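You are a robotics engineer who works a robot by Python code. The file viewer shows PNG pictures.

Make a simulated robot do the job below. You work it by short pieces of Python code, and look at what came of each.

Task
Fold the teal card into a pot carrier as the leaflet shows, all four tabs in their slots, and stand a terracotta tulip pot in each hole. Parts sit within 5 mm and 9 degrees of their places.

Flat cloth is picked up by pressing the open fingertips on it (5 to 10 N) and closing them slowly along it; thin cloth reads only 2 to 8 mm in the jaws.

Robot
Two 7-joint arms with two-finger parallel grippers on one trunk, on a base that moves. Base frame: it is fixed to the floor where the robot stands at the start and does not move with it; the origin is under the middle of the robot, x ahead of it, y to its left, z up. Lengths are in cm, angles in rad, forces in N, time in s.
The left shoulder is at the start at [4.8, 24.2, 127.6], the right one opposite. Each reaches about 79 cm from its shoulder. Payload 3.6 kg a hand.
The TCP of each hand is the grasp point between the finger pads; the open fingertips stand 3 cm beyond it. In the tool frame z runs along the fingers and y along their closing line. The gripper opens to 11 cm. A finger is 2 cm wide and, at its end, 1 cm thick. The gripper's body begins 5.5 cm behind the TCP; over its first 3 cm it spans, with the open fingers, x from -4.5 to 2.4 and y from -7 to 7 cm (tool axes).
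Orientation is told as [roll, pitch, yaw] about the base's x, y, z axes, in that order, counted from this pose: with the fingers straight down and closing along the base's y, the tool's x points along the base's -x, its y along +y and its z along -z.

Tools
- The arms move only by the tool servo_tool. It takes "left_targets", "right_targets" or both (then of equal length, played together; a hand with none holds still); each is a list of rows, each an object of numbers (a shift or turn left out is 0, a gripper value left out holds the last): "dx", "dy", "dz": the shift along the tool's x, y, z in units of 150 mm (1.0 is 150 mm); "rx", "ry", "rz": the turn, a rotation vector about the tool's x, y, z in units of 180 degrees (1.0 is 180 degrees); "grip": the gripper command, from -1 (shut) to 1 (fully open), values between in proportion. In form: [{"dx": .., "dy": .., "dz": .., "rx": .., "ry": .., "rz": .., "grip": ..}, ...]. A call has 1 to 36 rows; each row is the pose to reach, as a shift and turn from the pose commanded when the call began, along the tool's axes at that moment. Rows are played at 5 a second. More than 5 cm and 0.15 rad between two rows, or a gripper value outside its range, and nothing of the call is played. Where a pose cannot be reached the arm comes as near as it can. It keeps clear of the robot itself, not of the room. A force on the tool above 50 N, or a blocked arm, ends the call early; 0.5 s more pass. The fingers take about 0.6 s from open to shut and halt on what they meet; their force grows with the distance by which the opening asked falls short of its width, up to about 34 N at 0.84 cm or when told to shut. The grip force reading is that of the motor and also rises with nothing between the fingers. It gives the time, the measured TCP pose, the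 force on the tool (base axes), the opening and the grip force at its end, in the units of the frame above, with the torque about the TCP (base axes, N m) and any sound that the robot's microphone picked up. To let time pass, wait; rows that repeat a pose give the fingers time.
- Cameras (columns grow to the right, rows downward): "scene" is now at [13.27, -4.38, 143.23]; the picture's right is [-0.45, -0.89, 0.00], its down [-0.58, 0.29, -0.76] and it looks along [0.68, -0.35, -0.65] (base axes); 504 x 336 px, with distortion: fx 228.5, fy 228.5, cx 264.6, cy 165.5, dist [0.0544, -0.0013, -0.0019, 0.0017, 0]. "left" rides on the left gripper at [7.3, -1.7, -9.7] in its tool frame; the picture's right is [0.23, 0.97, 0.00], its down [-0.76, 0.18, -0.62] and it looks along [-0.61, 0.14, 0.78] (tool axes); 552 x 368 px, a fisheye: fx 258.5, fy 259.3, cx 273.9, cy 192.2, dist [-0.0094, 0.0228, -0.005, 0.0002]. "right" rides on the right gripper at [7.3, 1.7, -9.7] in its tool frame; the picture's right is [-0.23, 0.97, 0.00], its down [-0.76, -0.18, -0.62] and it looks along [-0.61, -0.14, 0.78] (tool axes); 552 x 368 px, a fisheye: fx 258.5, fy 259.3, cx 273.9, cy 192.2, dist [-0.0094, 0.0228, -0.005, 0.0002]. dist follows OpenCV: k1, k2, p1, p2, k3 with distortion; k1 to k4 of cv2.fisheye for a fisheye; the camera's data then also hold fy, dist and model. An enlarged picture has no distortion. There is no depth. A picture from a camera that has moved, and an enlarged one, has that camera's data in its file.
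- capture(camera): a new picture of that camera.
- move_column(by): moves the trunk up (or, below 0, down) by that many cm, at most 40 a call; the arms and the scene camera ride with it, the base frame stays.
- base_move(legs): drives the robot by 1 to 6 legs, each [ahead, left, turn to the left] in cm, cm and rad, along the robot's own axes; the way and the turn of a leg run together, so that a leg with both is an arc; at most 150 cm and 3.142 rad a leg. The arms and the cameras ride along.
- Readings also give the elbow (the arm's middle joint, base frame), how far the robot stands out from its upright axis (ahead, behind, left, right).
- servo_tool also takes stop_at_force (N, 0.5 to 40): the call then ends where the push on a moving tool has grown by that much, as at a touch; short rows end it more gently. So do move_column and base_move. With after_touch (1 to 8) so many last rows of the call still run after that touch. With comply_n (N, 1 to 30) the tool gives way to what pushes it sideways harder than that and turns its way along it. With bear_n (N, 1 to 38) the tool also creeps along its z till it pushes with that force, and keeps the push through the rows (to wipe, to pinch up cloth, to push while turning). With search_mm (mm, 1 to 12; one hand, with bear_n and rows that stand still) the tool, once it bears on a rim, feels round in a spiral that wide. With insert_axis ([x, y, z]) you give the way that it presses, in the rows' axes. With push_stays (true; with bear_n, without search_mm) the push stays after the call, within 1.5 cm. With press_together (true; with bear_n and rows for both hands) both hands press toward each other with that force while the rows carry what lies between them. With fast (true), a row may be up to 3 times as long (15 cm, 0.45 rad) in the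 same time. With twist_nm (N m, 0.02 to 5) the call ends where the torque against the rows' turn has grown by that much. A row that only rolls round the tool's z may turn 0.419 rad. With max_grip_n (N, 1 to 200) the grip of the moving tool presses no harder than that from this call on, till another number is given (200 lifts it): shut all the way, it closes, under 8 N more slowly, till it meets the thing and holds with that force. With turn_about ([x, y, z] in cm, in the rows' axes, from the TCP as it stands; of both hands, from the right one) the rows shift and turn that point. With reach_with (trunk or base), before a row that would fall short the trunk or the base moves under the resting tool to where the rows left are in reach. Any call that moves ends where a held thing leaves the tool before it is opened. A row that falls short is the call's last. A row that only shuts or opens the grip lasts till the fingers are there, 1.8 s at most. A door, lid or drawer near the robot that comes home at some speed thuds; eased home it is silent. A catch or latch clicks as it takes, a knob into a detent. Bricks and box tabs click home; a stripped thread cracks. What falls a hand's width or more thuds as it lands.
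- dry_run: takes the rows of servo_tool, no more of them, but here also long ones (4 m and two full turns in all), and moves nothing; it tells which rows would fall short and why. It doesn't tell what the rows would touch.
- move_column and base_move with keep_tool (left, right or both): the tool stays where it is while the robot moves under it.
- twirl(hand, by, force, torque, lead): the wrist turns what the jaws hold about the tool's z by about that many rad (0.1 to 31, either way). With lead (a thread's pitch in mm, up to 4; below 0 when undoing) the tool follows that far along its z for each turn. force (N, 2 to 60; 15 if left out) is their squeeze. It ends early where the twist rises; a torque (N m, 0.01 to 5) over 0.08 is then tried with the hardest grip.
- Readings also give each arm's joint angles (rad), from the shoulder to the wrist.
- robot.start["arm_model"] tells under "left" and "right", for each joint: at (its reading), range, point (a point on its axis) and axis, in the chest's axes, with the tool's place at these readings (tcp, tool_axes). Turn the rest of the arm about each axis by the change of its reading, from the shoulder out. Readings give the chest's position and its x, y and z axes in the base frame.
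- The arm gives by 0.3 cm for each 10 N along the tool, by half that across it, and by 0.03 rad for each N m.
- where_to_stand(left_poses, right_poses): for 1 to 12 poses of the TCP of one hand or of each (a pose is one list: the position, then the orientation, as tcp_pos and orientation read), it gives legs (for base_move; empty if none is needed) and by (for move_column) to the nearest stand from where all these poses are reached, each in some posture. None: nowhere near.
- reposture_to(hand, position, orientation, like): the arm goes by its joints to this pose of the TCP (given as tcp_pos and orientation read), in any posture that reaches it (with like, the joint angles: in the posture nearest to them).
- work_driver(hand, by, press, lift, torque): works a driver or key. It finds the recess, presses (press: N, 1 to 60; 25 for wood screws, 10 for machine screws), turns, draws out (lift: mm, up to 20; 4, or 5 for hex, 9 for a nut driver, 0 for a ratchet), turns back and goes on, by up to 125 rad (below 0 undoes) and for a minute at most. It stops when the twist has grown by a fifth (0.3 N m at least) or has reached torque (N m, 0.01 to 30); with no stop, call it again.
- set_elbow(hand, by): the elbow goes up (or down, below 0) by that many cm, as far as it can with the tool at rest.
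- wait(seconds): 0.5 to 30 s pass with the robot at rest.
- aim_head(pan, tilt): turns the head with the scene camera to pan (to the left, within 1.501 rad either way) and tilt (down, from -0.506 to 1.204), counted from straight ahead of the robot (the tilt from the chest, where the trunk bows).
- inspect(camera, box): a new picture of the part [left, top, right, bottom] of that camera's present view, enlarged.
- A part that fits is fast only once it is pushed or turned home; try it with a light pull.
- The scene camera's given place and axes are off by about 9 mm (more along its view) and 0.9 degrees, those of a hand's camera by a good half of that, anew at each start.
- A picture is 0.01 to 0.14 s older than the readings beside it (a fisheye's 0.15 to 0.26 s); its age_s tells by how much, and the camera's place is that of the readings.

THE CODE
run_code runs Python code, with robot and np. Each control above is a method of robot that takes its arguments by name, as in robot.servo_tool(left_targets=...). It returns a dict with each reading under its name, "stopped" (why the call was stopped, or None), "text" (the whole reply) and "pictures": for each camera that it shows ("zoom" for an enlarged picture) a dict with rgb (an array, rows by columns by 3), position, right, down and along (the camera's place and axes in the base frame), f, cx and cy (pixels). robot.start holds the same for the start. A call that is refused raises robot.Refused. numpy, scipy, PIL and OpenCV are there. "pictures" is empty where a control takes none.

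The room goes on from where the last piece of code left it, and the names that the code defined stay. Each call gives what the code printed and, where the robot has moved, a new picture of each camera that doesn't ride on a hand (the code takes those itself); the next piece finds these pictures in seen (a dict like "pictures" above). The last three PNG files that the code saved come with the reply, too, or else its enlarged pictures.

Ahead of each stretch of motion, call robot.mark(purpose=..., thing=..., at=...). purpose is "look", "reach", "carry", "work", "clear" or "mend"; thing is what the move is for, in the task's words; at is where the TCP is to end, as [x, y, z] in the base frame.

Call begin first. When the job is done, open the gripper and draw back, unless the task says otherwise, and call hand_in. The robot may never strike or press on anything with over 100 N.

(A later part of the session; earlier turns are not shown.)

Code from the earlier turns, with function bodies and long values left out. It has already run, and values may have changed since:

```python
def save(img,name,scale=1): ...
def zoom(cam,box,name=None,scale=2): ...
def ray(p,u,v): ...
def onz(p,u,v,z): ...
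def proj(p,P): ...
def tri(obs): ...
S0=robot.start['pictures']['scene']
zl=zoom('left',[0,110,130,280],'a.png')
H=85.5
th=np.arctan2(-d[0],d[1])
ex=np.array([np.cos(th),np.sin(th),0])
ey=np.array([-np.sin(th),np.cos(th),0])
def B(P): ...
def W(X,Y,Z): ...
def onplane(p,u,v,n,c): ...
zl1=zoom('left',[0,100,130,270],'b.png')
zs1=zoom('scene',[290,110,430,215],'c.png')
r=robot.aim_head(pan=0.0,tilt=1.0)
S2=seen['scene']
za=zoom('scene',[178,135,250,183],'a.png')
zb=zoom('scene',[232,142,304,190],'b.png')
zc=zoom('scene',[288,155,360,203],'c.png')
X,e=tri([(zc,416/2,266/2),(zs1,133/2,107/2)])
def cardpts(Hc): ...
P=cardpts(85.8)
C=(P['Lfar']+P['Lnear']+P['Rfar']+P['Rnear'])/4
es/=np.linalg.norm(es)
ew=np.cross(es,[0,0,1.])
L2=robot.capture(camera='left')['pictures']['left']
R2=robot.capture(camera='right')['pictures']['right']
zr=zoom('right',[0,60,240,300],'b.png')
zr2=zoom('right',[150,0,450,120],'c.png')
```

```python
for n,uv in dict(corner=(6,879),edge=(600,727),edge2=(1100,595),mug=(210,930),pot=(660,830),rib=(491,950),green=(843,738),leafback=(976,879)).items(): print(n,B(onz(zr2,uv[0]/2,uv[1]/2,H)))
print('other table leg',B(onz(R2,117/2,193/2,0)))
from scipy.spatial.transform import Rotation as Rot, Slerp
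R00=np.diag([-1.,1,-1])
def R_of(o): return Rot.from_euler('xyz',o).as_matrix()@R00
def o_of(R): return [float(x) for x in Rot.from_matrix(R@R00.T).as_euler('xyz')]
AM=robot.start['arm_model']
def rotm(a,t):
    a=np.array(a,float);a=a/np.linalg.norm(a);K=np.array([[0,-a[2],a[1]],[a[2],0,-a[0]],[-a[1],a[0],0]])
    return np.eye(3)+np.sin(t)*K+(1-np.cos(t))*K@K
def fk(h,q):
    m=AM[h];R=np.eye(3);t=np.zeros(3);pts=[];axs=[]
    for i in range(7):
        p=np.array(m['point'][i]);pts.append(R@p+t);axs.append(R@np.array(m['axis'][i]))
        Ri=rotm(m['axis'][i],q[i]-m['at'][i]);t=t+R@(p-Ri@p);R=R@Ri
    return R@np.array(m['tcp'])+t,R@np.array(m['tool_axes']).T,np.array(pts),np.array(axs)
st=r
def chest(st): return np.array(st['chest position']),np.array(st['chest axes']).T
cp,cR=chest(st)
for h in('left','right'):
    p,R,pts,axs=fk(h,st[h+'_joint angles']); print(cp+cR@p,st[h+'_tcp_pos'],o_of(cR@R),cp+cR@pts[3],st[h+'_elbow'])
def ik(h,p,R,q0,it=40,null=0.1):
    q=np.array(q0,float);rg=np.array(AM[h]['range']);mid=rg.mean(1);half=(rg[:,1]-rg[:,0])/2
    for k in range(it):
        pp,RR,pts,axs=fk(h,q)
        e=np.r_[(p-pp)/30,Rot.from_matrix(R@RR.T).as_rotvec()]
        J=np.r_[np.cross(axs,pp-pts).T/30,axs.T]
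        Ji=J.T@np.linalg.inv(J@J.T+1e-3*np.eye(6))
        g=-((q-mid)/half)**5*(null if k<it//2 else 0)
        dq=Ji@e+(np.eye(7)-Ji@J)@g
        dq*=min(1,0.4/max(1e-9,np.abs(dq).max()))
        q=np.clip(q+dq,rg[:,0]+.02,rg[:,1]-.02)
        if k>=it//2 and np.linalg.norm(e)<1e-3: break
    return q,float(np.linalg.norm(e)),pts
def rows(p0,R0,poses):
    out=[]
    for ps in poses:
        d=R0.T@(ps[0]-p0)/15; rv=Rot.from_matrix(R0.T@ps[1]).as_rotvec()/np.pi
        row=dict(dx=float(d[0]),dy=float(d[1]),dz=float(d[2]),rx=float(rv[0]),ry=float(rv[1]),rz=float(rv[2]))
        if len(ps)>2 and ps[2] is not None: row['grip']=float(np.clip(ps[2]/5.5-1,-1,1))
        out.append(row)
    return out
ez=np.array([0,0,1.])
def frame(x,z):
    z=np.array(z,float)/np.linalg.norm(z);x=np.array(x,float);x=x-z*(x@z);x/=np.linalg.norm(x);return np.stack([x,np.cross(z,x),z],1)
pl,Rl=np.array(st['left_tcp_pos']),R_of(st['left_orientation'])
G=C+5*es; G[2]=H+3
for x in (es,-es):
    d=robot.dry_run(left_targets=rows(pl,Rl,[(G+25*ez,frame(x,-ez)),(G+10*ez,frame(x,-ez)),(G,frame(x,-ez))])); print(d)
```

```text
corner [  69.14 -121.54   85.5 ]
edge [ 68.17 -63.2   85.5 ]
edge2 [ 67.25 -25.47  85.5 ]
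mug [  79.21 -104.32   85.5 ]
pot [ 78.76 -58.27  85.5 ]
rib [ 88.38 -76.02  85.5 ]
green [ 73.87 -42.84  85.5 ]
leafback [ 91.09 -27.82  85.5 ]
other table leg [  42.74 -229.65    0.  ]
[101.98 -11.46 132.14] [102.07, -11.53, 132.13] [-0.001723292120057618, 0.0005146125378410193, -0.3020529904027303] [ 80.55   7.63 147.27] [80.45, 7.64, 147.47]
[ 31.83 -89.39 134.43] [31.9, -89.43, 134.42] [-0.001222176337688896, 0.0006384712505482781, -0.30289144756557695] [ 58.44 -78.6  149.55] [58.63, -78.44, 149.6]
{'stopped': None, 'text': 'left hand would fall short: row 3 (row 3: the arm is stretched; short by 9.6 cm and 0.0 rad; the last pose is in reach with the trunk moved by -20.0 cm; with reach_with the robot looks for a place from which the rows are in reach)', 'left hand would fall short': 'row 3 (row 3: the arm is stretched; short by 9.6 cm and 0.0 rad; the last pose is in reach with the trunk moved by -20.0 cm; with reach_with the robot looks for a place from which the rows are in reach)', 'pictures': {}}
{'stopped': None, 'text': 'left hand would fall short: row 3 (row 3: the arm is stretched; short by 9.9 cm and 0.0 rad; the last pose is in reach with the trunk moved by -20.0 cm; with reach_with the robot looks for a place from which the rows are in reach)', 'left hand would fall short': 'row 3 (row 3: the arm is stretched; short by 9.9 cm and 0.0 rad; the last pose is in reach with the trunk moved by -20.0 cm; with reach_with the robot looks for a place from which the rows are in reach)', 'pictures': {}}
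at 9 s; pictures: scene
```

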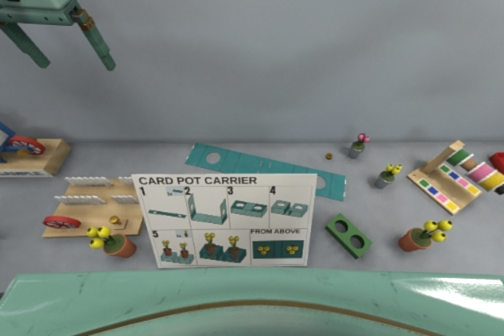

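```python
def chest_at(X,Y,z,head=None):
    head=th if head is None else head
    pitch=np.interp(z,[100,115,127.7,142.65],[0.35,0.17,0.079,0.0175]); dx=37.3*np.sin(pitch)
    Rz=rotm(ez,head); return W(X,Y,z)+Rz@np.array([dx,0,0]),Rz@rotm([0,1,0],pitch)
def segdist(a,b,c,d):
    A=a+np.linspace(0,1,40)[:,None]*(b-a);Bq=c+np.linspace(0,1,80)[:,None]*(d-c)
    return np.linalg.norm(A[:,None]-Bq[None],axis=2).min()
lt1,lt2=W(87.3,-28.2,111.3),W(87,13,111.3)
def leafclear(h,q,cp,cR):
    pts=fk(h,q)[2]@cR.T+cp
    return [round(segdist(pts[i],pts[j],lt1,lt2),1) for i,j in((1,3),(3,4),(4,5))]
rng=np.random.default_rng(0)
for zc_ in (125,128,131):
  cp,cR=chest_at(51.6,-16,zc_)
  G=C-5.5*es;G[2]=H+3;RG=frame(-es,-ez)
  for k in range(6):
    q0=np.array(st['right_joint angles']) if k==0 else np.array([1.3,.3,1.3,1,0,0,0])+rng.normal(size=7)*[.3,.3,.5,.2,1.5,1.5,1.5]
    q,e,pts=ik('right',cR.T@(G-cp),cR.T@RG,q0,it=80)
    if e<.01: print(zc_,k,q,B(cp+cR@pts[3]),leafclear('right',q,cp,cR))
LB,LW,LT,LF=10.05,4.95,8.43,4.7
def wing(a1,a2,a3,u):
    o=LB+LW*np.cos(a1)+LT*np.cos(a1+a2)+u*np.cos(a1+a2+a3)
    z=LW*np.sin(a1)+LT*np.sin(a1+a2)+u*np.sin(a1+a2+a3)
    return o,z,a1+a2+a3
def foldposes(side,cam,N=28):
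    out=[]
    for t in np.linspace(0,1,N):
        o,z,a=wing(t*np.pi/2,t*np.pi/2,t*np.pi/2,2.2)
        out.append((W(64,-92+side*o,H+z),rotm(ex,side*a)@frame(-cam*side*ey,ex)))
    return out
for X in (10,18,25):
 for zc_ in (115,127):
  cp,cR=chest_at(X,-92,zc_)
  for cam in (1,-1):
    ps=foldposes(1,cam); seenq=[]
    for q0 in ([.3,.3,-.3,1.3,1.5,-1,0],[.3,.3,-.3,1.3,-1.5,1,0],[.3,.3,-.3,1.3,0,1,2],[.3,.3,-.3,1.3,0,-1,2],[.3,.3,-.3,1.3,2,-1,2],[.3,.3,-.3,1.3,2,1,2]):
        q,e,_=ik('left',cR.T@(ps[0][0]-cp),cR.T@ps[0][1],q0,it=80)
        if e>.01 or any(np.abs(q-s_)[4:].max()<.7 for s_ in seenq): continue
        seenq.append(q);qs=q;em=0
        for p,R in ps[1:]:
            q,e,_=ik('left',cR.T@(p-cp),cR.T@R,q,it=10,null=0.02);em=max(em,e)
        print(X,zc_,cam,qs,q,round(em,3))
```

```text
125 0 [ 0.69 -0.27 -0.26  1.23  2.17  2.39  1.28] [ 76.26 -31.13 101.64] [np.float64(15.0), np.float64(9.9), np.float64(8.5)]
125 2 [ 0.71 -0.22 -0.34  1.23  0.93 -2.4   0.01] [ 76.8  -32.48 101.6 ] [np.float64(14.9), np.float64(9.8), np.float64(8.7)]
125 3 [ 0.69 -0.27 -0.27  1.23  2.17  2.39  1.28] [ 76.28 -31.18 101.63] [np.float64(15.0), np.float64(9.9), np.float64(8.5)]
125 4 [ 0.68 -0.33 -0.17  1.23  0.71 -2.38 -0.13] [ 75.67 -29.52 101.84] [np.float64(15.1), np.float64(9.8), np.float64(8.3)]
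125 5 [ 0.69 -0.27 -0.27  1.23  2.17  2.39  1.28] [ 76.28 -31.18 101.63] [np.float64(15.0), np.float64(9.9), np.float64(8.5)]
128 0 [ 0.67 -0.3  -0.2   1.11  2.24  2.19  1.38] [ 75.49 -30.43 104.96] [np.float64(13.6), np.float64(8.0), np.float64(6.8)]
128 2 [ 0.68 -0.26 -0.26  1.11  2.3   2.2   1.41] [ 75.81 -31.31 104.87] [np.float64(13.5), np.float64(7.9), np.float64(6.9)]
128 3 [ 0.81 -0.02 -0.71  1.11  1.17 -2.11  0.06] [ 78.96 -37.61 106.21] [np.float64(13.6), np.float64(8.0), np.float64(7.1)]
128 5 [ 0.67 -0.3  -0.2   1.11  2.24  2.19  1.38] [ 75.5  -30.44 104.96] [np.float64(13.6), np.float64(8.0), np.float64(6.8)]
131 0 [ 0.67 -0.33 -0.12  0.98  2.28  2.01  1.45] [ 75.2  -29.82 108.38] [np.float64(12.6), np.float64(6.1), np.float64(4.9)]
131 3 [ 0.67 -0.33 -0.13  0.98  2.29  2.01  1.46] [ 75.2  -29.85 108.38] [np.float64(12.6), np.float64(6.1), np.float64(4.9)]
131 4 [ 0.67 -0.32 -0.14  0.98  2.3   2.01  1.46] [ 75.26 -30.04 108.34] [np.float64(12.5), np.float64(6.1), np.float64(4.9)]
10 115 1 [ 0.02 -0.11  0.13  1.9   0.76 -0.27  0.88] [ 0.64  0.21 -1.19  1.71 -0.6  -1.43 -1.28] 0.0
10 115 1 [ 0.01  0.07 -0.01  1.9  -0.09 -0.2   1.83] [ 0.96  0.27 -1.57  1.71 -0.24 -1.77 -0.93] 0.0
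10 115 1 [ 0.18  0.64 -0.56  1.9   1.88  0.75 -0.15] [ 2.21 -0.38 -2.55  1.88  2.84  1.83 -2.98] 1.26
10 115 -1 [ 0.09  0.47 -0.36  1.9  -0.9  -0.54 -0.01] [ 1.68 -0.09 -2.47  1.71  0.86 -2.28 -2.98] 0.007
10 115 -1 [ 0.03 -0.19  0.2   1.9  -2.36  0.34  0.48] [-0.04 -0.38 -0.13  1.79 -2.84  0.12 -2.98] 0.959
10 115 -1 [ 0.02  0.23 -0.14  1.9   2.31  0.29  2.45] [ 0.82  0.26 -1.41  1.71  1.77  1.63 -2.06] 0.0
10 127 1 [ 0.13 -0.24  0.39  1.32  2.16 -0.5  -0.64] [ 0.12 -0.38  0.3   1.29 -0.96  0.43 -2.98] 0.543
10 127 1 [ 0.08  0.03  0.01  1.32 -0.12  0.3   1.57] [ 0.45  0.03 -1.04  1.13 -1.13 -1.1  -0.95] 0.0
10 127 1 [ 0.19  0.41 -0.57  1.32  1.17  0.63  0.58] [ 1.4  -0.38 -2.55  1.1   2.84  1.9  -2.98] 1.494
10 127 -1 [ 0.1  -0.15  0.26  1.32 -0.94  0.4  -1.02] [ 1.26 -0.19 -2.55  1.13  0.57 -1.91 -2.98] 0.172
10 127 -1 [ 0.48  0.62 -1.17  1.32 -1.08 -1.05  1.02] [ 1.26 -0.19 -2.55  1.13  0.57 -1.91 -2.98] 0.172
10 127 -1 [ 0.11 -0.16  0.27  1.32  2.36 -0.41  2.36] [ 0.41  0.   -0.95  1.13  1.36  1.04 -1.54] 0.0
18 115 1 [-0.25 -0.09  0.11  2.11  0.89 -0.21  0.75] [ 0.31  0.18 -1.08  1.91 -0.86 -1.35 -1.46] 0.0
18 115 1 [-0.26  0.06  0.01  2.11 -0.1  -0.13  1.79] [ 0.69  0.29 -1.47  1.91 -0.44 -1.83 -1.08] 0.0
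18 115 1 [-0.09  0.69 -0.49  2.11  1.72  0.81 -0.11] [ 1.25  0.19 -2.05  1.91  1.6   2.51 -2.98] 2.394
18 115 -1 [-0.2   0.47 -0.28  2.11 -1.06 -0.53  0.06] [ 1.41  0.08 -2.23  1.91  0.85 -2.75 -2.98] 0.004
18 115 -1 [-0.24 -0.15  0.15  2.11 -2.21  0.27  0.44] [-0.4  -0.38 -0.31  1.98 -2.84  0.06 -2.98] 1.013
18 115 -1 [-0.25  0.18 -0.06  2.11  2.26  0.2   2.47] [ 0.39  0.22 -1.16  1.91  1.53  1.45 -2.22] 0.0
18 115 -1 [ 0.34  0.98 -1.08  2.11 -0.77 -1.3   0.67] [ 1.41  0.08 -2.23  1.91  0.85 -2.75 -2.98] 0.002
18 127 1 [-0.12 -0.25  0.33  1.56  2.22 -0.51 -0.61] [-0.18 -0.38  0.12  1.49 -0.92  0.46 -2.98] 0.414
18 127 1 [-0.17  0.03  0.01  1.56 -0.09  0.31  1.54] [ 0.16  0.04 -0.91  1.39 -1.33 -1.05 -1.08] 0.0
18 127 1 [-0.05  0.48 -0.53  1.56  1.16  0.71  0.49] [-0.18 -0.38  0.12  1.49 -0.92  0.46 -2.98] 0.988
18 127 -1 [-0.15 -0.15  0.22  1.56 -0.89  0.41 -1.01] [ 1.18 -0.1  -2.48  1.39  0.62 -2.3  -2.98] 0.041
18 127 -1 [ 0.28  0.73 -1.13  1.56 -1.08 -1.18  0.98] [ 1.18 -0.1  -2.48  1.39  0.62 -2.3  -2.98] 0.013
18 127 -1 [-0.15 -0.17  0.23  1.56  2.41 -0.42  2.37] [ 0.06 -0.05 -0.74  1.39  1.12  0.89 -1.57] 0.0
25 115 1 [-0.5   0.13 -0.02  2.24  1.56  0.11  0.04] [-0.68 -0.38 -0.39  2.06 -0.96  0.25 -2.98] 1.653
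25 115 1 [-0.5   0.04  0.03  2.24 -0.09  0.    1.71] [ 0.33  0.27 -1.33  2.03 -0.8  -1.66 -1.31] 0.218
25 115 1 [-0.34  0.74 -0.46  2.24  1.5   0.89 -0.02] [-0.68 -0.38 -0.39  2.06 -0.96  0.25 -2.98] 1.654
25 115 -1 [-0.47  0.4  -0.19  2.24 -1.38 -0.45  0.24] [ 1.07  0.17 -2.04  2.02  0.67 -2.84 -2.98] 0.277
25 115 -1 [ 0.12  1.04 -1.07  2.24 -0.89 -1.42  0.73] [ 1.07  0.17 -2.04  2.02  0.67 -2.84 -2.98] 0.277
25 115 -1 [-0.5   0.04  0.03  2.24  2.33 -0.    2.43] [-0.04  0.1  -0.97  2.03  1.33  1.12 -2.19] 0.212
25 127 1 [-0.33 -0.28  0.33  1.7   2.31 -0.58 -0.63] [-0.43 -0.38  0.01  1.61 -0.92  0.54 -2.98] 0.35
25 127 1 [-0.38  0.04  0.01  1.7  -0.07  0.39  1.49] [-0.27 -0.2  -0.53  1.54 -2.11 -0.68 -0.97] 0.0
25 127 1 [-0.24  0.53 -0.53  1.7   1.08  0.82  0.47] [-0.43 -0.38  0.01  1.61 -0.92  0.54 -2.98] 0.35
25 127 -1 [-0.36 -0.17  0.21  1.7  -0.82  0.47 -1.1 ] [ 1.01  0.01 -2.33  1.54  0.56 -2.59 -2.98] 0.102
25 127 -1 [ 0.1   0.79 -1.11  1.7  -1.13 -1.3   1.  ] [ 1.01  0.01 -2.33  1.54  0.56 -2.59 -2.98] 0.011
25 127 -1 [-0.35 -0.2   0.24  1.7   2.48 -0.5   2.37] [-0.36 -0.38 -0.31  1.54  0.14  0.53 -0.87] 0.072
at 9 s; pictures: none, as the robot has not moved
```

```python
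from scipy.interpolate import PchipInterpolator
def path(way,step=3.5,rstep=0.11,ease=True,nmin=2):
    # way: list of (p,R,opening) ; smooth flowing path through them
    Ps=np.array([w[0] for w in way]);Rs=Rot.from_matrix([w[1] for w in way])
    seg=[max(np.linalg.norm(Ps[i+1]-Ps[i])/step,(Rs[i].inv()*Rs[i+1]).magnitude()/rstep,1e-3) for i in range(len(way)-1)]
    T=np.r_[0,np.cumsum(seg)];fp=PchipInterpolator(T,Ps);fr=Slerp(T,Rs)
    gs=[(T[i],w[2]) for i,w in enumerate(way) if len(w)>2 and w[2] is not None]
    n=max(nmin,int(np.ceil(T[-1])))
    while True:
        wts=np.ones(n)
        if ease and n>=5: wts[[0,-1]]=.4;wts[[1,-2]]=.8
        ts=np.clip(np.cumsum(wts)/wts.sum()*T[-1],0,T[-1]);tt=np.r_[0,ts]
        pp=fp(tt);rr=fr(tt)
        if np.linalg.norm(np.diff(pp,axis=0),axis=1).max()<4.85 and (rr[:-1].inv()*rr[1:]).magnitude().max()<.146: break
        n+=1
    return [(pp[i+1],rr[i+1].as_matrix(),(float(np.interp(t,*zip(*gs))) if gs else None)) for i,t in enumerate(ts)]
def pose(h,s=None):
    s=s or st; return np.array(s[h+'_tcp_pos']),R_of(s[h+'_orientation'])
pr,Rr=pose('right')
G=C-5.5*es;G[2]=H+3;RG=frame(-es,-ez)
ps=path([(pr,Rr),(W(88,-52,128),Slerp([0,1],Rot.from_matrix([Rr,RG]))(.5).as_matrix()),(G+25*ez,RG)],step=4.2)
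print(len(ps))
cp,cR=chest(st);q=np.array(st['right_joint angles'])
for p,R,_ in ps:
    q,e,pts=ik('right',cR.T@(p-cp),cR.T@R,q,it=10,null=0.0)
print(q,e,B(cp+cR@pts[3]),leafclear('right',q,cp,cR))
for zc_ in (122,125,128,131,134):
    cp2,cR2=chest_at(51.6,-16,zc_)
    q2,e,pts=ik('right',cR2.T@(G-cp2),cR2.T@RG,q,it=30,null=0.0)
    print(zc_,q2,round(e,3),B(cp2+cR2@pts[3]),np.array(leafclear('right',q2,cp2,cR2)))
print(robot.dry_run(right_targets=rows(pr,Rr,ps))['text'])
```

```text
19
[ 0.78 -0.38 -0.08  1.16  1.85  2.59  1.02] 0.011259965681019606 [ 76.17 -28.54 123.88] [np.float64(16.8), np.float64(13.7), np.float64(13.7)]
122 [ 0.69 -0.38 -0.13  1.34  1.84  2.57  1.02] 0.001 [ 76.01 -28.19  99.1 ] [16.5 11.5  9.6]
125 [ 0.67 -0.38 -0.1   1.23  1.99  2.36  1.18] 0.001 [ 75.27 -28.28 102.13] [15.1  9.7  8.1]
128 [ 0.66 -0.38 -0.06  1.11  2.1   2.16  1.31] 0.001 [ 74.86 -28.39 105.4 ] [13.8  7.8  6.4]
131 [ 0.67 -0.38 -0.02  0.98  2.18  1.99  1.41] 0.003 [ 74.84 -28.51 108.73] [12.7  6.   4.7]
134 [ 0.7  -0.38  0.05  0.82  2.24  1.8   1.5 ] 0.005 [ 75.3  -28.68 112.48] [12.1  4.1  2.6]
right hand would fall short: row 12, 13, 14, 15, 16, 17, 18, 19 (row 12: joint 2, 3 at its end (1 is at the shoulder); short by 1.7 cm and 0.035 rad; another posture of the arm reaches the last pose; with reach_with the robot looks for a place from which the rows are in reach)
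at 9 s; pictures: scene
```

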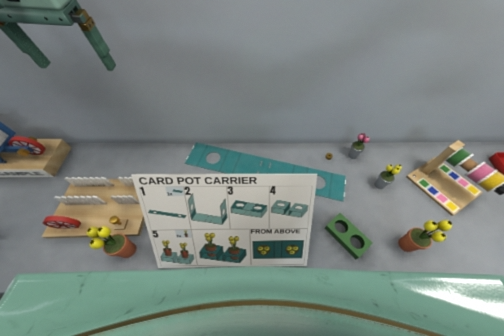

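```python
from scipy.optimize import least_squares
def ike(h,p,R,q0,cp,cR,q3):
    rg=np.array(AM[h]['range']);pl_,Rl_=cR.T@(p-cp),cR.T@R
    def f(q):
        pp,RR,pts,_=fk(h,q); return np.r_[(pl_-pp)/10,Rot.from_matrix(Rl_@RR.T).as_rotvec()*3,0.1*(q[2]-q3)]
    s=least_squares(f,np.clip(q0,rg[:,0]+.01,rg[:,1]-.01),bounds=(rg[:,0],rg[:,1]))
    return s.x,np.linalg.norm(s.fun[:6])
for zc_ in (125,128,131):
  cp2,cR2=chest_at(51.6,-16,zc_)
  for q3 in (-1.4,-1.7,-2.0,-2.3):
    for q0 in ([1.5,.2,q3,1.1,2.4,-1.5,0],[1.5,.2,q3,1.1,-1.8,1.5,0]):
      q2,e=ike('right',G,RG,np.array(q0),cp2,cR2,q3)
      print(zc_,q2,round(e,3),B(cp2+cR2@fk('right',q2)[2][3]),np.array(leafclear('right',q2,cp2,cR2)))
print()
for P_ in (W(85,-45,130),G+25*ez):
 for q3 in (-1.7,-2.0):
  for q0 in ([1.5,.2,q3,1.1,2.4,-1.5,0],[1.5,.2,q3,1.1,-1.8,1.5,0]):
      q2,e=ike('right',P_,RG,np.array(q0),cp,cR,q3)
      print(q2,round(e,3),B(cp+cR@fk('right',q2)[2][3]))
```

```text
125 [ 1.2   0.21 -1.4   1.23  1.68 -1.79  0.26] 0.0 [ 85.24 -43.96 111.34] [15.9 11.   9.7]
125 [ 1.2   0.21 -1.4   1.23 -2.58  1.79  2.29] 0.0 [ 85.24 -43.95 111.34] [15.9 11.   9.7]
125 [ 1.38  0.22 -1.7   1.23  1.82 -1.55  0.22] 0.0 [ 86.94 -44.05 115.7 ] [16.5 11.6 10.2]
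125 [ 1.38  0.22 -1.7   1.23 -2.24  1.55  2.45] 0.0 [ 86.94 -44.04 115.7 ] [16.4 11.6 10.2]
125 [ 1.56  0.17 -2.    1.23  1.98 -1.31  0.15] 0.0 [ 88.09 -42.76 120.15] [17.  12.3 10.8]
125 [ 1.56  0.17 -2.    1.23 -1.9   1.31  2.55] 0.0 [ 88.09 -42.75 120.14] [17.  12.3 10.8]
125 [ 1.71  0.06 -2.3   1.23  2.2  -1.07  0.02] 0.0 [ 88.54 -40.01 124.34] [17.6 12.9 11.3]
125 [ 1.71  0.06 -2.3   1.23 -1.52  1.07  2.59] 0.0 [ 88.54 -40.01 124.33] [17.6 12.9 11.3]
128 [ 1.14  0.17 -1.4   1.11  1.61 -1.7   0.16] 0.0 [ 84.02 -42.55 113.17] [14.8  9.6  8.6]
128 [ 1.14  0.17 -1.4   1.11 -2.57  1.7   2.26] 0.0 [ 84.02 -42.54 113.17] [14.8  9.6  8.6]
128 [ 1.3   0.17 -1.7   1.11  1.77 -1.49  0.13] 0.0 [ 85.73 -42.64 116.99] [15.6 10.6  9.4]
128 [ 1.3   0.17 -1.7   1.11 -2.24  1.49  2.41] 0.0 [ 85.73 -42.63 116.99] [15.6 10.6  9.4]
128 [ 1.46  0.13 -2.    1.11  1.96 -1.28  0.07] 0.0 [ 86.97 -41.47 120.88] [16.4 11.5 10.1]
128 [ 1.46  0.13 -2.    1.11 -1.9   1.28  2.5 ] 0.0 [ 86.97 -41.47 120.88] [16.4 11.5 10.1]
128 [ 1.6   0.03 -2.3   1.11  2.19 -1.06 -0.04] 0.0 [ 87.59 -39.05 124.54] [17.1 12.3 10.8]
128 [ 1.6   0.03 -2.3   1.11 -1.52  1.06  2.53] 0.0 [ 87.59 -39.04 124.54] [17.1 12.3 10.8]
131 [ 1.09  0.12 -1.4   0.98  1.55 -1.62  0.06] 0.0 [ 83.03 -41.   115.08] [14.   8.4  7.5]
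131 [ 1.09  0.12 -1.4   0.98 -2.56  1.62  2.23] 0.0 [ 83.03 -40.99 115.08] [14.   8.4  7.5]
131 [ 1.23  0.12 -1.7   0.98  1.73 -1.43  0.04] 0.0 [ 84.69 -41.08 118.33] [14.9  9.6  8.5]
131 [ 1.23  0.12 -1.7   0.98 -2.23  1.43  2.36] 0.0 [ 84.69 -41.07 118.33] [14.9  9.6  8.5]
131 [ 1.37  0.08 -2.    0.98  1.94 -1.24 -0.01] 0.0 [ 85.94 -40.06 121.65] [15.8 10.7  9.5]
131 [ 1.37  0.08 -2.    0.98 -1.89  1.24  2.45] 0.0 [ 85.93 -40.05 121.65] [15.8 10.7  9.5]
131 [ 1.5  -0.   -2.3   0.98  2.18 -1.05 -0.1 ] 0.0 [ 86.64 -37.97 124.75] [16.6 11.7 10.3]
131 [ 1.5  -0.   -2.3   0.98 -1.52  1.05  2.48] 0.0 [ 86.64 -37.97 124.75] [16.6 11.7 10.3]

[ 1.9   1.18 -1.7   2.22  2.42 -2.    0.39] 0.0 [ 67.78 -68.16 146.77]
[ 1.9   1.18 -1.7   2.22 -2.04  1.99  2.21] 0.0 [ 67.78 -68.16 146.77]
[ 2.16  1.16 -2.    2.22  2.39 -1.84  0.29] 0.0 [ 67.21 -67.83 149.79]
[ 2.16  1.16 -2.    2.22 -1.91  1.84  2.27] 0.0 [ 67.21 -67.82 149.79]
[ 1.46  0.19 -1.7   1.16  2.01 -1.65  0.18] 0.0 [ 84.88 -43.27 138.17]
[ 1.46  0.18 -1.7   1.16 -2.13  1.65  2.33] 0.0 [ 84.88 -43.27 138.17]
[ 1.62  0.14 -2.    1.16  2.19 -1.42  0.08] 0.0 [ 85.29 -42.05 142.45]
[ 1.62  0.14 -2.    1.16 -1.77  1.42  2.41] 0.0 [ 85.29 -42.04 142.45]
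at 9 s; pictures: none, as the robot has not moved
```

```python
qa=np.array(st['right_joint angles'])
for qb in ([2.16,1.16,-2,2.22,2.39,-1.84,.29],[2.16,1.16,-2,2.22,-1.91,1.84,2.27],[1.62,.14,-2,1.16,2.19,-1.42,.08],[1.62,.14,-2,1.16,-1.77,1.42,2.41]):
    print(qb)
    print(np.array([B(cp+cR@fk('right',qa+t*(np.array(qb)-qa))[0]) for t in np.linspace(0,1,9)]).T)
cp3,cR3=chest_at(15,-92,125)
for q0 in ([1.62,.14,-2,1.16,2.19,-1.42,.08],[1.62,.14,-2,1.16,-1.77,1.42,2.41]):
    Rh=frame(-ey,-ez)
    q2,e=ike('right',W(70,-97.5,88.5),Rh,np.array(q0),cp3,cR3,-1.7); print('hold',q2,e)
    for sgn in (1,0,-1):
        q=q2
        ps=path([(W(70,-97.5,100),Rh),(W(60,-118,90),frame(-ey,ex))])
        ps=[(p,R@rotm(ez,sgn*np.pi*(i+1)/len(ps))) for i,(p,R,_) in enumerate(ps)]
        em=0
        for p,R in ps: q,e=ike('right',p,R,q,cp3,cR3,-1.3); em=max(em,e)
        qs=q
        for p,R in foldposes(-1,1 if sgn else -1): q,e=ike('right',p,R,q,cp3,cR3,-1.3); em=max(em,e)
        print(sgn,qs,q,round(em,3))
```

```text
[2.16, 1.16, -2, 2.22, 2.39, -1.84, 0.29]
[[ 56.92  44.43  36.75  39.31  53.11  72.2   86.95  90.92  84.96]
 [-75.92 -77.87 -70.77 -54.91 -36.83 -25.29 -24.88 -33.43 -45.08]
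 [134.43 148.57 166.96 182.94 188.72 180.9  163.16 143.78 129.95]]
[2.16, 1.16, -2, 2.22, -1.91, 1.84, 2.27]
[[ 56.92  47.65  43.66  46.04  53.95  64.8   75.27  82.5   84.89]
 [-75.92 -70.41 -60.01 -47.82 -37.49 -31.85 -31.97 -37.05 -45.04]
 [134.43 145.43 154.84 160.58 161.51 157.63 149.97 140.18 129.95]]
[1.62, 0.14, -2, 1.16, 2.19, -1.42, 0.08]
[[ 56.92  52.62  55.78  67.17  83.03  97.25 105.16 106.1  102.83]
 [-75.92 -81.25 -77.52 -61.68 -37.79 -15.51  -4.22  -7.38 -21.38]
 [134.43 151.56 173.78 191.63 195.32 181.68 156.47 130.6  113.52]]
[1.62, 0.14, -2, 1.16, -1.77, 1.42, 2.41]
[[ 56.92  52.53  52.92  58.57  68.14  79.08  88.99  96.79 102.92]
 [-75.92 -73.85 -65.35 -50.48 -32.3  -16.27  -7.96 -10.2  -21.44]
 [134.43 148.88 163.96 174.55 175.91 166.32 148.47 128.58 113.52]]
hold [ 1.39  0.13 -1.7   0.99  1.87 -1.53 -0.22] 2.719172327236082e-15
1 [ 0.42  0.91 -1.3   1.87  1.56  1.35  0.13] [ 0.82 -0.2  -2.57  0.03  1.94  0.96 -3.  ] 2.269
0 [ 0.42  0.91 -1.3   1.87 -0.82 -1.35  0.89] [ 1.29 -0.11 -2.5   1.42  0.66 -2.24 -3.  ] 0.006
-1 [ 0.42  0.91 -1.3   1.87 -0.82 -1.35 -2.25] [ 1.73 -0.4  -2.57  2.51  2.86 -2.86 -3.  ] 5.736
hold [ 1.39  0.13 -1.7   0.99 -2.16  1.53  2.02] 2.172151652713453e-14
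1 [ 0.42  0.91 -1.3   1.87  1.56  1.35  0.13] [ 0.82 -0.2  -2.57  0.03  1.94  0.96 -3.  ] 2.269
0 [ 0.42  0.91 -1.3   1.87 -0.82 -1.35  0.89] [ 1.29 -0.11 -2.5   1.42  0.66 -2.24 -3.  ] 1.617
-1 [ 2.13 -0.4  -2.57  2.32 -2.86  2.12  0.84] [ 2.47 -0.4  -2.57  2.3  -2.86  1.3  -3.  ] 3.046
at 9 s; pictures: none, as the robot has not moved
```

```python
def L(v): return [float(x) for x in v]
def show(r,hs=('left','right')):
    print('t',r['time_s'],'stopped:',r['stopped'])
    for h in hs:
        print(h,'B',B(np.array(r[h+'_tcp_pos'])),'o',r[h+'_orientation'],'F',B(np.array(r[h+'_ft_force'])),'M',B(np.array(r[h+'_moment'])),'open',r[h+'_opening'],r[h+'_grip_force'],'\n   q',r[h+'_joint angles'],'elbow',B(np.array(r[h+'_elbow'])))
    known=set(robot.start.keys())
    for k in r:
        if k not in known: print(k,':',r[k])
robot.mark(purpose='reach',thing='teal card',at=L(G))
try:
    st=robot.reposture_to(hand='right',position=L(W(85,-42,131)),orientation=o_of(RG),like=[2.1,1.1,-1.95,2.2,2.39,-1.85,.29]); show(st)
except robot.Refused as e: print('refused',e)
```

```text
refused it found no way there; nothing moved
at 9 s; pictures: scene
```

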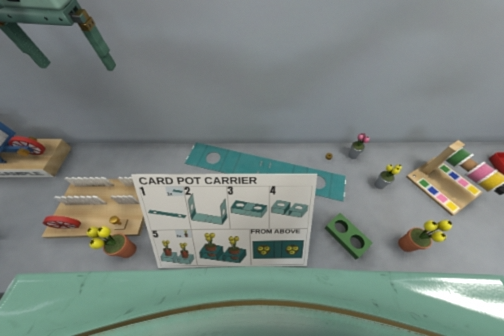

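```python
def dev(qa,qb,h='right'):
    Pp=np.array([cp+cR@fk(h,qa+t*(qb-qa))[0] for t in np.linspace(0,1,15)])
    a,b=Pp[0],Pp[-1];t=np.clip((Pp-a)@(b-a)/((b-a)@(b-a)),0,1)
    return np.linalg.norm(Pp-(a+t[:,None]*(b-a)),axis=1).max(),Pp[:,2].min(),(Pp@ex).max()
res=[]
for P_ in [(85,-55,115),(90,-50,118),(80,-65,112),(90,-60,115),(95,-45,118),(75,-70,112),(85,-70,115)]:
  for q3 in (-.6,-1.0,-1.5):
    for q0 in ([1.5,.2,q3,1.1,1.8,-1.8,0],[1.5,.2,q3,1.1,-2.4,1.8,2]):
      q2,e=ike('right',W(*P_),RG,np.array(q0),cp,cR,q3)
      if e<.01: print(P_,q2,np.array(dev(qa,q2)))
Rm=Slerp([0,1],Rot.from_matrix([Rr,RG]))
for mid in [(68,-85,114),(75,-80,115),(62,-85,112),(80,-75,116)]:
    ps=path([(pr,Rr),(W(*mid),Rm(.3).as_matrix()),(W(95,-50,117),Rm(.7).as_matrix()),(G+27*ez,RG)],step=4.2)
    print(mid,len(ps),robot.dry_run(right_targets=rows(pr,Rr,ps))['text'])
```

```text
(85, -55, 115) [ 0.46  1.31 -0.6   2.08  1.91 -1.9  -0.05] [ 56.44 115.   100.73]
(85, -55, 115) [ 0.46  1.31 -0.6   2.08 -2.46  1.9   1.87] [ 40.54 115.    88.75]
(85, -55, 115) [ 0.8   1.38 -1.    2.08  1.89 -1.75 -0.09] [ 59.78 115.   101.01]
(85, -55, 115) [ 0.8   1.38 -1.    2.08 -2.33  1.75  1.97] [ 43.35 115.    89.17]
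(85, -55, 115) [ 1.25  1.41 -1.5   2.08  1.88 -1.64 -0.12] [ 63.45 115.   101.03]
(85, -55, 115) [ 1.25  1.41 -1.5   2.08 -2.24  1.64  2.04] [ 46.31 115.    89.54]
(90, -50, 118) [ 0.67  1.01 -0.6   1.99  2.1  -2.36  0.28] [ 56.64 118.   101.2 ]
(90, -50, 118) [ 0.67  1.01 -0.6   1.99 -2.82  2.36  1.65] [ 37.99 118.    91.24]
(90, -50, 118) [ 0.96  1.14 -1.    1.99  2.03 -2.04  0.14] [ 60.31 118.   101.65]
(90, -50, 118) [ 0.96  1.14 -1.    1.99 -2.48  2.04  1.92] [ 41.54 118.    91.37]
(90, -50, 118) [ 1.37  1.2  -1.5   1.99  2.01 -1.79  0.05] [ 64.14 118.   101.45]
(90, -50, 118) [ 1.37  1.2  -1.5   1.99 -2.25  1.79  2.07] [ 45.33 118.    91.57]
(80, -65, 112) [ 0.09  1.73 -0.6   1.99  1.83 -1.21 -0.59] [ 54.92 112.   101.79]
(80, -65, 112) [ 0.09  1.73 -0.6   1.99 -1.97  1.21  1.89] [ 45.41 112.    90.38]
(80, -65, 112) [ 0.55  1.67 -1.    1.99  1.82 -1.31 -0.56] [ 57.94 112.   102.41]
(80, -65, 112) [ 0.55  1.67 -1.    1.99 -2.05  1.31  1.84] [ 47.05 112.    90.53]
(80, -65, 112) [ 1.09  1.65 -1.5   1.99  1.82 -1.38 -0.55] [ 61.67 112.   102.76]
(80, -65, 112) [ 1.09  1.65 -1.5   1.99 -2.1   1.38  1.81] [ 49.01 112.    90.65]
(90, -60, 115) [ 0.57  1.22 -0.6   1.8   1.93 -1.98 -0.23] [ 57.07 115.   105.13]
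(90, -60, 115) [ 0.57  1.22 -0.6   1.8  -2.52  1.98  1.6 ] [ 42.36 115.    93.82]
(90, -60, 115) [ 0.87  1.31 -1.    1.8   1.93 -1.8  -0.29] [ 60.69 115.   105.76]
(90, -60, 115) [ 0.87  1.31 -1.    1.8  -2.33  1.8   1.73] [ 45.59 115.    94.31]
(90, -60, 115) [ 1.29  1.34 -1.5   1.8   1.95 -1.64 -0.34] [ 64.77 115.   106.11]
(90, -60, 115) [ 1.29  1.34 -1.5   1.8  -2.18  1.64  1.81] [ 49.02 115.    94.79]
(95, -45, 118) [ 0.77  0.72 -0.6   1.81  2.15 -2.66  0.48] [ 56.7  118.   103.74]
(95, -45, 118) [ 0.89  0.83 -0.81  1.81 -2.86  2.37  1.69] [ 39.69 118.    95.58]
(95, -45, 118) [ 1.03  0.9  -1.    1.81  2.03 -2.19  0.25] [ 60.87 118.   104.62]
(95, -45, 118) [ 1.03  0.9  -1.    1.81 -2.65  2.19  1.86] [ 41.52 118.    95.53]
(95, -45, 118) [ 1.4   0.97 -1.5   1.81  2.02 -1.83  0.11] [ 65.06 118.   104.27]
(95, -45, 118) [ 1.4   0.97 -1.5   1.81 -2.27  1.83  2.1 ] [ 46.01 118.    95.49]
(75, -70, 112) [-0.49  2.26 -0.67  1.97  2.4  -0.37 -1.43] [ 53.85 112.   101.39]
(75, -70, 112) [-0.49  2.26 -0.67  1.97 -0.92  0.37  1.52] [ 49.39 112.    92.58]
(75, -70, 112) [ 0.32  1.88 -1.    1.97  1.89 -0.98 -0.87] [ 56.42 112.   101.53]
(75, -70, 112) [ 0.32  1.88 -1.    1.97 -1.78  0.98  1.75] [ 47.97 112.    90.78]
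(75, -70, 112) [ 0.99  1.82 -1.5   1.97  1.84 -1.23 -0.79] [ 60.2  112.   101.77]
(75, -70, 112) [ 0.99  1.82 -1.5   1.97 -1.98  1.23  1.67] [ 48.94 112.    90.35]
(85, -70, 115) [ 0.36  1.55 -0.6   1.71  1.98 -1.58 -0.68] [ 55.72 115.   104.45]
(85, -70, 115) [ 0.36  1.55 -0.6   1.71 -2.1   1.58  1.53] [ 44.46 115.    92.9 ]
(85, -70, 115) [ 0.75  1.56 -1.    1.71  1.98 -1.56 -0.68] [ 59.21 115.   105.37]
(85, -70, 115) [ 0.75  1.56 -1.    1.71 -2.08  1.56  1.54] [ 47.03 115.    93.6 ]
(85, -70, 115) [ 1.25  1.56 -1.5   1.71  1.98 -1.55 -0.69] [ 63.22 115.   105.92]
(85, -70, 115) [ 1.25  1.56 -1.5   1.71 -2.07  1.55  1.54] [ 49.82 115.    94.14]
(68, -85, 114) 30 right hand would fall short: row 23, 24, 25, 26, 27, 28, 29, 30 (row 23: joint 2, 3 at its end (1 is at the shoulder); short by 1.7 cm and 0.017 rad; another posture of the arm reaches the last pose; with reach_with the robot looks for a place from which the rows are in reach)
(75, -80, 115) 27 right hand would fall short: row 20, 21, 22, 23, 24, 25, 26, 27 (row 20: joint 2, 3 at its end (1 is at the shoulder); short by 0.8 cm and 0.017 rad; another posture of the arm reaches the last pose; with reach_with the robot looks for a place from which the rows are in reach)
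(62, -85, 112) 32 right hand would fall short: row 25, 26, 27, 28, 29, 30, 31, 32 (row 25: joint 2, 3 at its end (1 is at the shoulder); short by 1.8 cm and 0.017 rad; another posture of the arm reaches the last pose; with reach_with the robot looks for a place from which the rows are in reach)
(80, -75, 116) 24 right hand would fall short: row 18, 19, 20, 21, 22, 23, 24 (row 18: joint 2, 3 at its end (1 is at the shoulder); short by 3.3 cm and 0.052 rad; another posture of the arm reaches the last pose; with reach_with the robot looks for a place from which the rows are in reach)
at 9 s; pictures: scene
```

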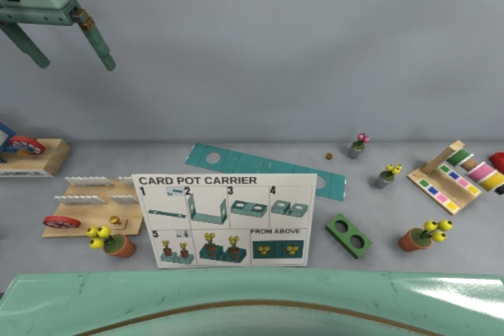

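```python
G=C+5.5*es;G[2]=H+3;RG=frame(es,-ez)
for Y,hd in ((-16,0),(-26,0),(-36,0),(-46,0),(-26,-.25),(-16,-.3)):
 for zc_ in (128,132,136,140):
  cp2,cR2=chest_at(51.6,Y,zc_,th+hd)
  out=[]
  for q3 in (-1.5,-1.9,-2.3):
      q2,e=ike('left',G,RG,np.array([1.5,.2,q3,1.1,2.4,-1.5,0]),cp2,cR2,q3)
      out.append(float(min(leafclear('left',q2,cp2,cR2))))
  if e<.01: print(Y,hd,zc_,q2,out)
```

```text
-16 0 128 [ 1.56 -0.03 -2.3   0.9   2.31 -1.12 -0.72] [2.9, 6.9, 10.3]
-16 0 132 [ 1.4  -0.1  -2.3   0.65  2.33 -1.13 -0.84] [4.3, 7.1, 9.4]
-26 0 128 [ 1.61  0.24 -2.3   1.11  2.2  -1.05 -0.79] [2.8, 7.3, 11.2]
-26 0 132 [ 1.47  0.18 -2.3   0.93  2.22 -1.03 -0.89] [4.1, 7.8, 11.0]
-26 0 136 [ 1.31  0.08 -2.3   0.66  2.3  -1.03 -1.04] [5.4, 8.0, 10.1]
-36 0 128 [ 1.62  0.46 -2.3   1.16  2.17 -1.04 -0.96] [2.9, 6.9, 10.4]
-36 0 132 [ 1.49  0.39 -2.3   0.99  2.21 -1.   -1.06] [4.2, 7.6, 10.5]
-36 0 136 [ 1.34  0.29 -2.3   0.74  2.3  -0.98 -1.2 ] [5.3, 8.0, 10.2]
-46 0 128 [ 1.6   0.62 -2.3   1.08  2.23 -1.05 -1.22] [3.0, 6.2, 9.1]
-46 0 132 [ 1.46  0.53 -2.3   0.89  2.31 -1.01 -1.33] [4.3, 7.0, 9.5]
-46 0 136 [ 1.3   0.41 -2.3   0.6   2.45 -1.01 -1.5 ] [5.5, 7.4, 9.1]
-26 -0.25 128 [ 1.66  0.65 -2.3   1.47  1.94 -1.   -0.55] [5.4, 10.1, 14.1]
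-26 -0.25 132 [ 1.54  0.59 -2.3   1.33  1.95 -0.93 -0.63] [6.7, 10.9, 14.2]
-26 -0.25 136 [ 1.41  0.51 -2.3   1.16  1.99 -0.87 -0.74] [7.8, 11.5, 14.2]
-26 -0.25 140 [ 1.27  0.42 -2.3   0.93  2.1  -0.83 -0.89] [8.6, 11.6, 13.7]
-16 -0.3 128 [ 1.65  0.46 -2.3   1.39  2.   -1.   -0.4 ] [5.8, 10.8, 15.1]
-16 -0.3 132 [ 1.53  0.4  -2.3   1.25  2.   -0.95 -0.48] [7.2, 11.9, 15.3]
-16 -0.3 136 [ 1.4   0.34 -2.3   1.07  2.04 -0.9  -0.59] [8.2, 12.1, 14.8]
-16 -0.3 140 [ 1.25  0.24 -2.3   0.82  2.14 -0.88 -0.75] [8.9, 11.9, 13.9]
at 9 s; pictures: none, as the robot has not moved
```

```python
for Y,hd in ((-16,-.35),(-20,-.35),(-24,-.35),(-16,-.45),(-20,-.45),(-24,-.45),(-18,-.55)):
  cp2,cR2=chest_at(51.6,Y,142.6,th+hd)
  out=[]
  for q3 in (-1.5,-1.9,-2.3):
      q2,e=ike('left',G,RG,np.array([1.5,.2,q3,1.1,2.4,-1.5,0]),cp2,cR2,q3)
      out.append(float(min(leafclear('left',q2,cp2,cR2))))
  print(Y,hd,q2,out,round(e,3))
z1=zoom('left',[130,30,250,130],'a.png')
z2=zoom('left',[0,0,150,110],'b.png')
z3=zoom('scene',[0,0,130,87],'c.png')
```

```text
-16 -0.35 [ 1.17  0.25 -2.3   0.72  2.19 -0.85 -0.82] [9.9, 12.3, 13.9] 0.0
-20 -0.35 [ 1.19  0.36 -2.3   0.83  2.12 -0.8  -0.83] [10.1, 12.7, 14.4] 0.0
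-24 -0.35 [ 1.2   0.46 -2.3   0.91  2.08 -0.76 -0.87] [10.2, 12.8, 14.6] 0.0
-16 -0.45 [ 1.2   0.42 -2.3   0.92  2.05 -0.77 -0.68] [11.3, 14.0, 15.5] 0.0
-20 -0.45 [ 1.21  0.52 -2.3   1.01  1.99 -0.73 -0.7 ] [11.5, 14.2, 15.7] 0.0
-24 -0.45 [ 1.21  0.62 -2.3   1.06  1.96 -0.7  -0.75] [11.7, 14.2, 15.7] 0.0
-18 -0.55 [ 1.22  0.62 -2.3   1.11  1.89 -0.69 -0.57] [13.1, 15.4, 16.7] 0.0
at 9 s; pictures: a.png, b.png, c.png
```

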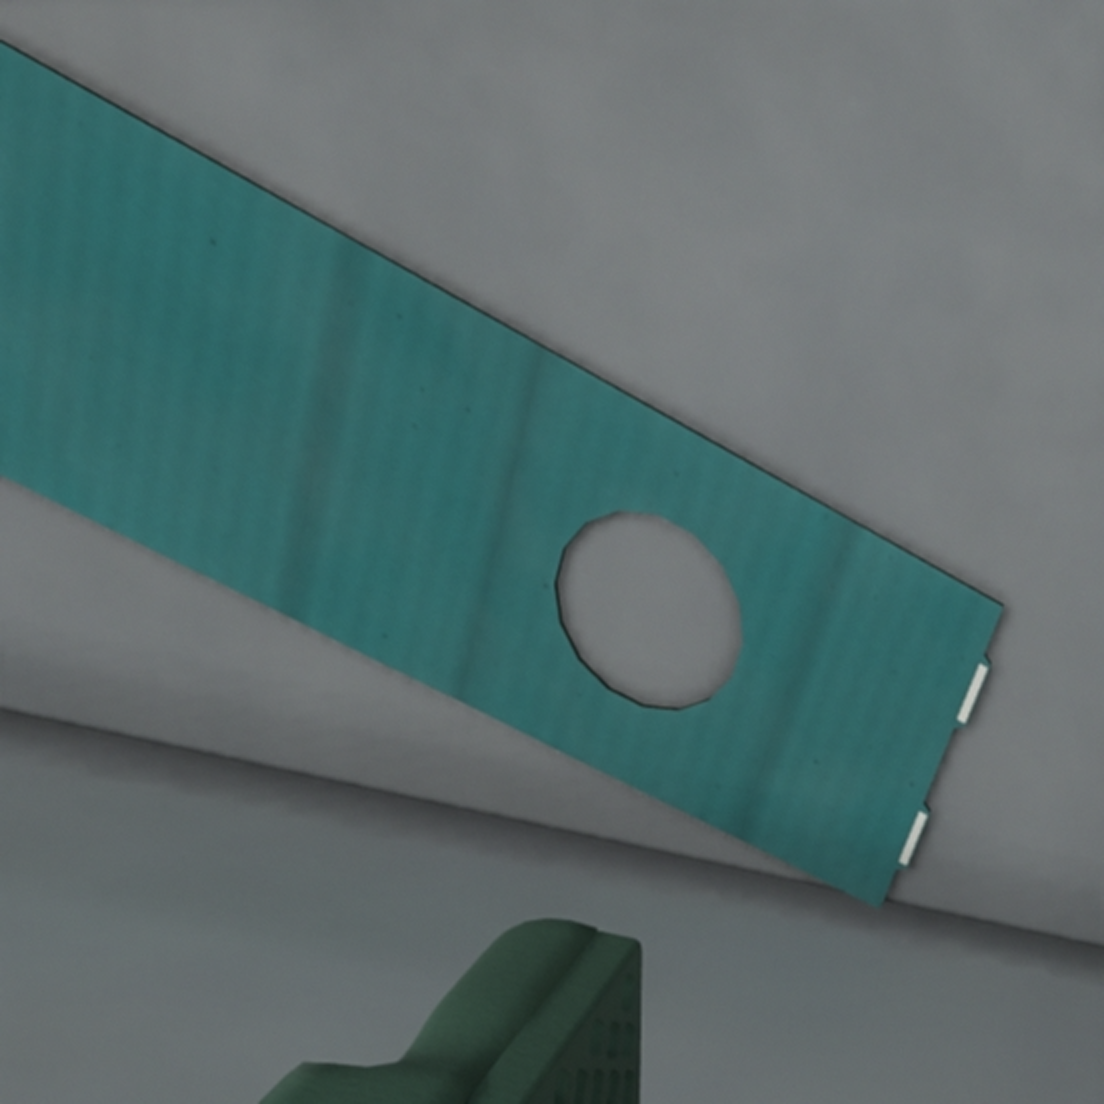

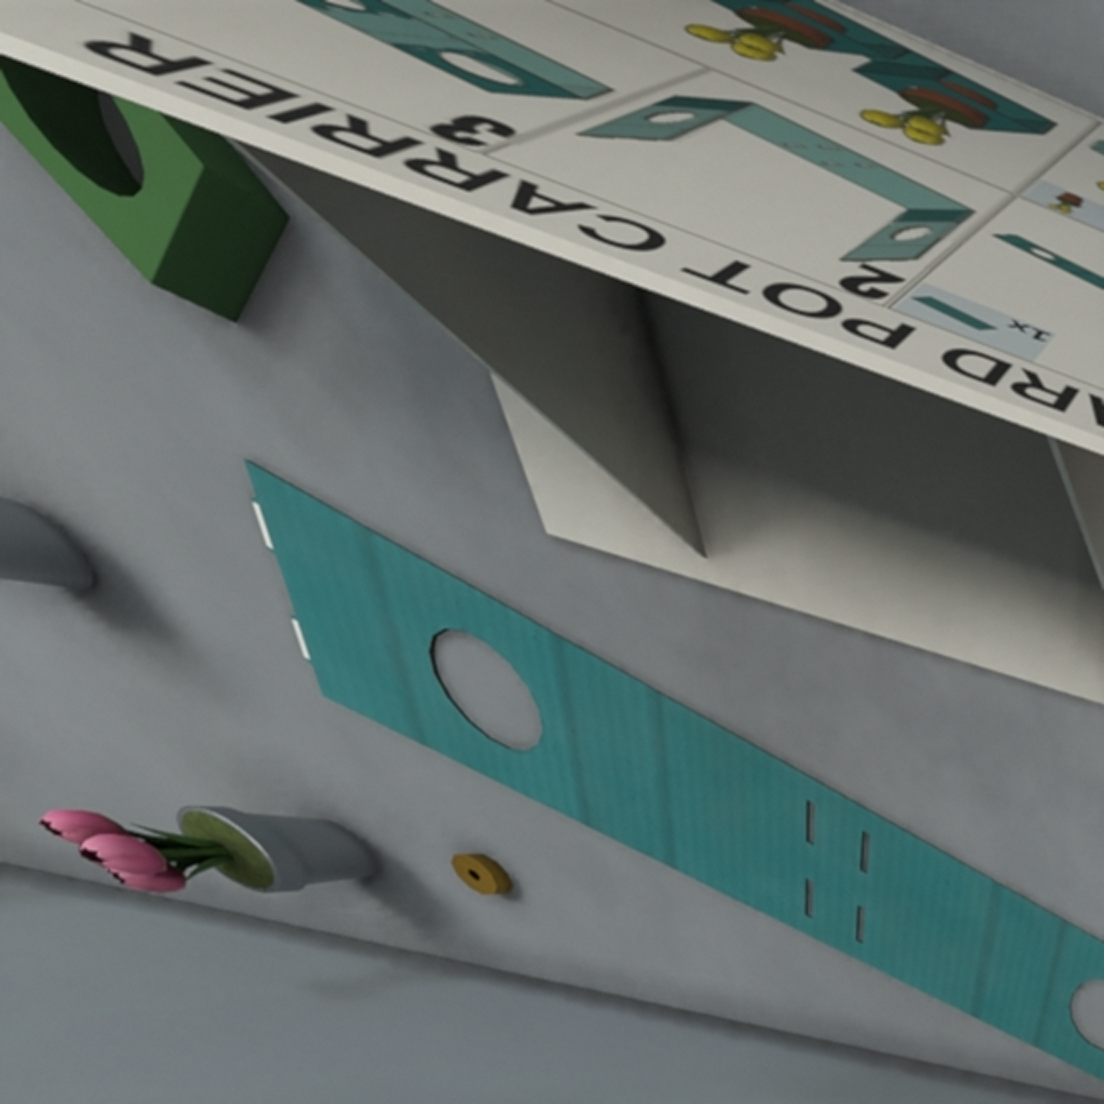

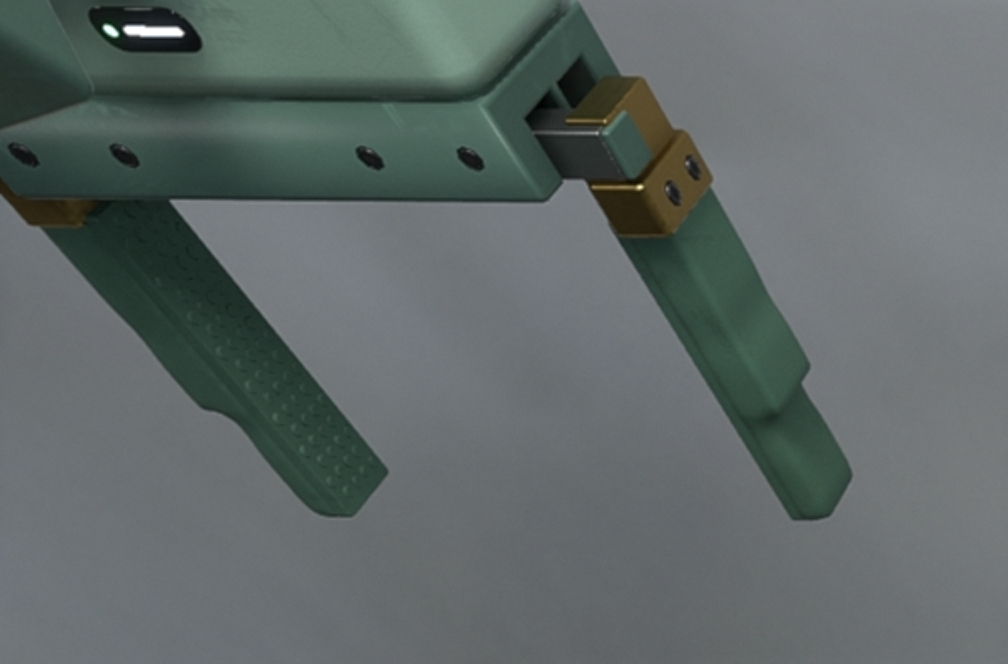

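```python
def leg_to(X,Y,head,s=None):
    s=s or st; x,y,h0=s['robot x, y, heading']; dth=head-h0
    t=W(X,Y,0)[:2]-np.array([x,y]); a=-dth/2-h0
    v=np.array([[np.cos(a),-np.sin(a)],[np.sin(a),np.cos(a)]])@t/(np.sinc(dth/2/np.pi))
    return [float(v[0]),float(v[1]),float(dth)]
CMD={}
def sync():
    for h in('left','right'): CMD[h]=pose(h)
def go(left=None,right=None,quiet=False,**kw):
    global st
    a={}
    for h,ps in(('left',left),('right',right)):
        if ps: a[h+'_targets']=rows(*CMD[h],ps)
    st=robot.servo_tool(**a,**kw)
    for h,ps in(('left',left),('right',right)):
        if ps: CMD[h]=(ps[-1][0].copy(),ps[-1][1].copy()) if not st['stopped'] else pose(h)
    if not quiet: show(st,[h for h,ps in(('left',left),('right',right)) if ps])
    return st
def dry(left=None,right=None):
    a={h+'_targets':rows(*CMD[h],ps) for h,ps in(('left',left),('right',right)) if ps}
    return robot.dry_run(**a)['text']
robot.mark(purpose='reach',thing='teal card',at=L(G))
st=robot.base_move(legs=[leg_to(51,-20,th-0.45)],keep_tool='left'); show(st); sync()
print(B(np.array(st['robot x, y, heading'])))
pl,Rl=CMD['left']
ps=path([(pl,Rl),(W(104,-4,121),Slerp([0,1],Rot.from_matrix([Rl,RG]))(.7).as_matrix()),(G+19*ez,RG)],step=4,rstep=.13)
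d=dry(left=ps+[(G,RG)]); print(len(ps),d)
if st['stopped'] is None and 'short' not in d:
    go(left=ps)
    cp,cR=chest(st);print(leafclear('left',st['left_joint angles'],cp,cR))
    L3=robot.capture(camera='left')['pictures']['left'];save(L3['rgb'],'a.png',2)
```

```text
t 13.8 stopped: None
left B [101.13  19.21 132.07] o [0.001, -0.004, -0.311] F [0.48 0.15 0.  ] M [ 0.02 -0.03  0.  ] open 11.0 0.1 
   q [1.916, 1.738, -1.574, 1.777, 2.51, -2.426, 1.41] elbow [ 75.56  29.4  141.99]
right B [ 29.83 -76.33 134.38] o [-0.002, -0.002, -0.755] F [-0.31  0.32 -0.4 ] M [0.   0.02 0.01] open 11.01 0.0 
   q [1.819, 0.499, 1.241, 2.004, 0.597, 2.066, -0.108] elbow [ 57.84 -69.95 149.67]
[ 50.76 -20.29  -0.75]
15 every row is in reach
t 17.3 stopped: None
left B [105.66 -10.95 107.55] o [0.002, -0.003, -2.141] F [ 0.15 -0.16 -0.1 ] M [-0.03  0.01 -0.02] open 11.0 0.0 
   q [1.314, 0.932, -1.696, 1.593, 1.812, -1.459, -0.265] elbow [ 92.05  12.52 136.77]
left joints allow a turn about the tool's z of : [2.793, -3.316]
[np.float64(25.8), np.float64(24.4), np.float64(23.6)]
at 17 s; pictures: scene, a.png
```

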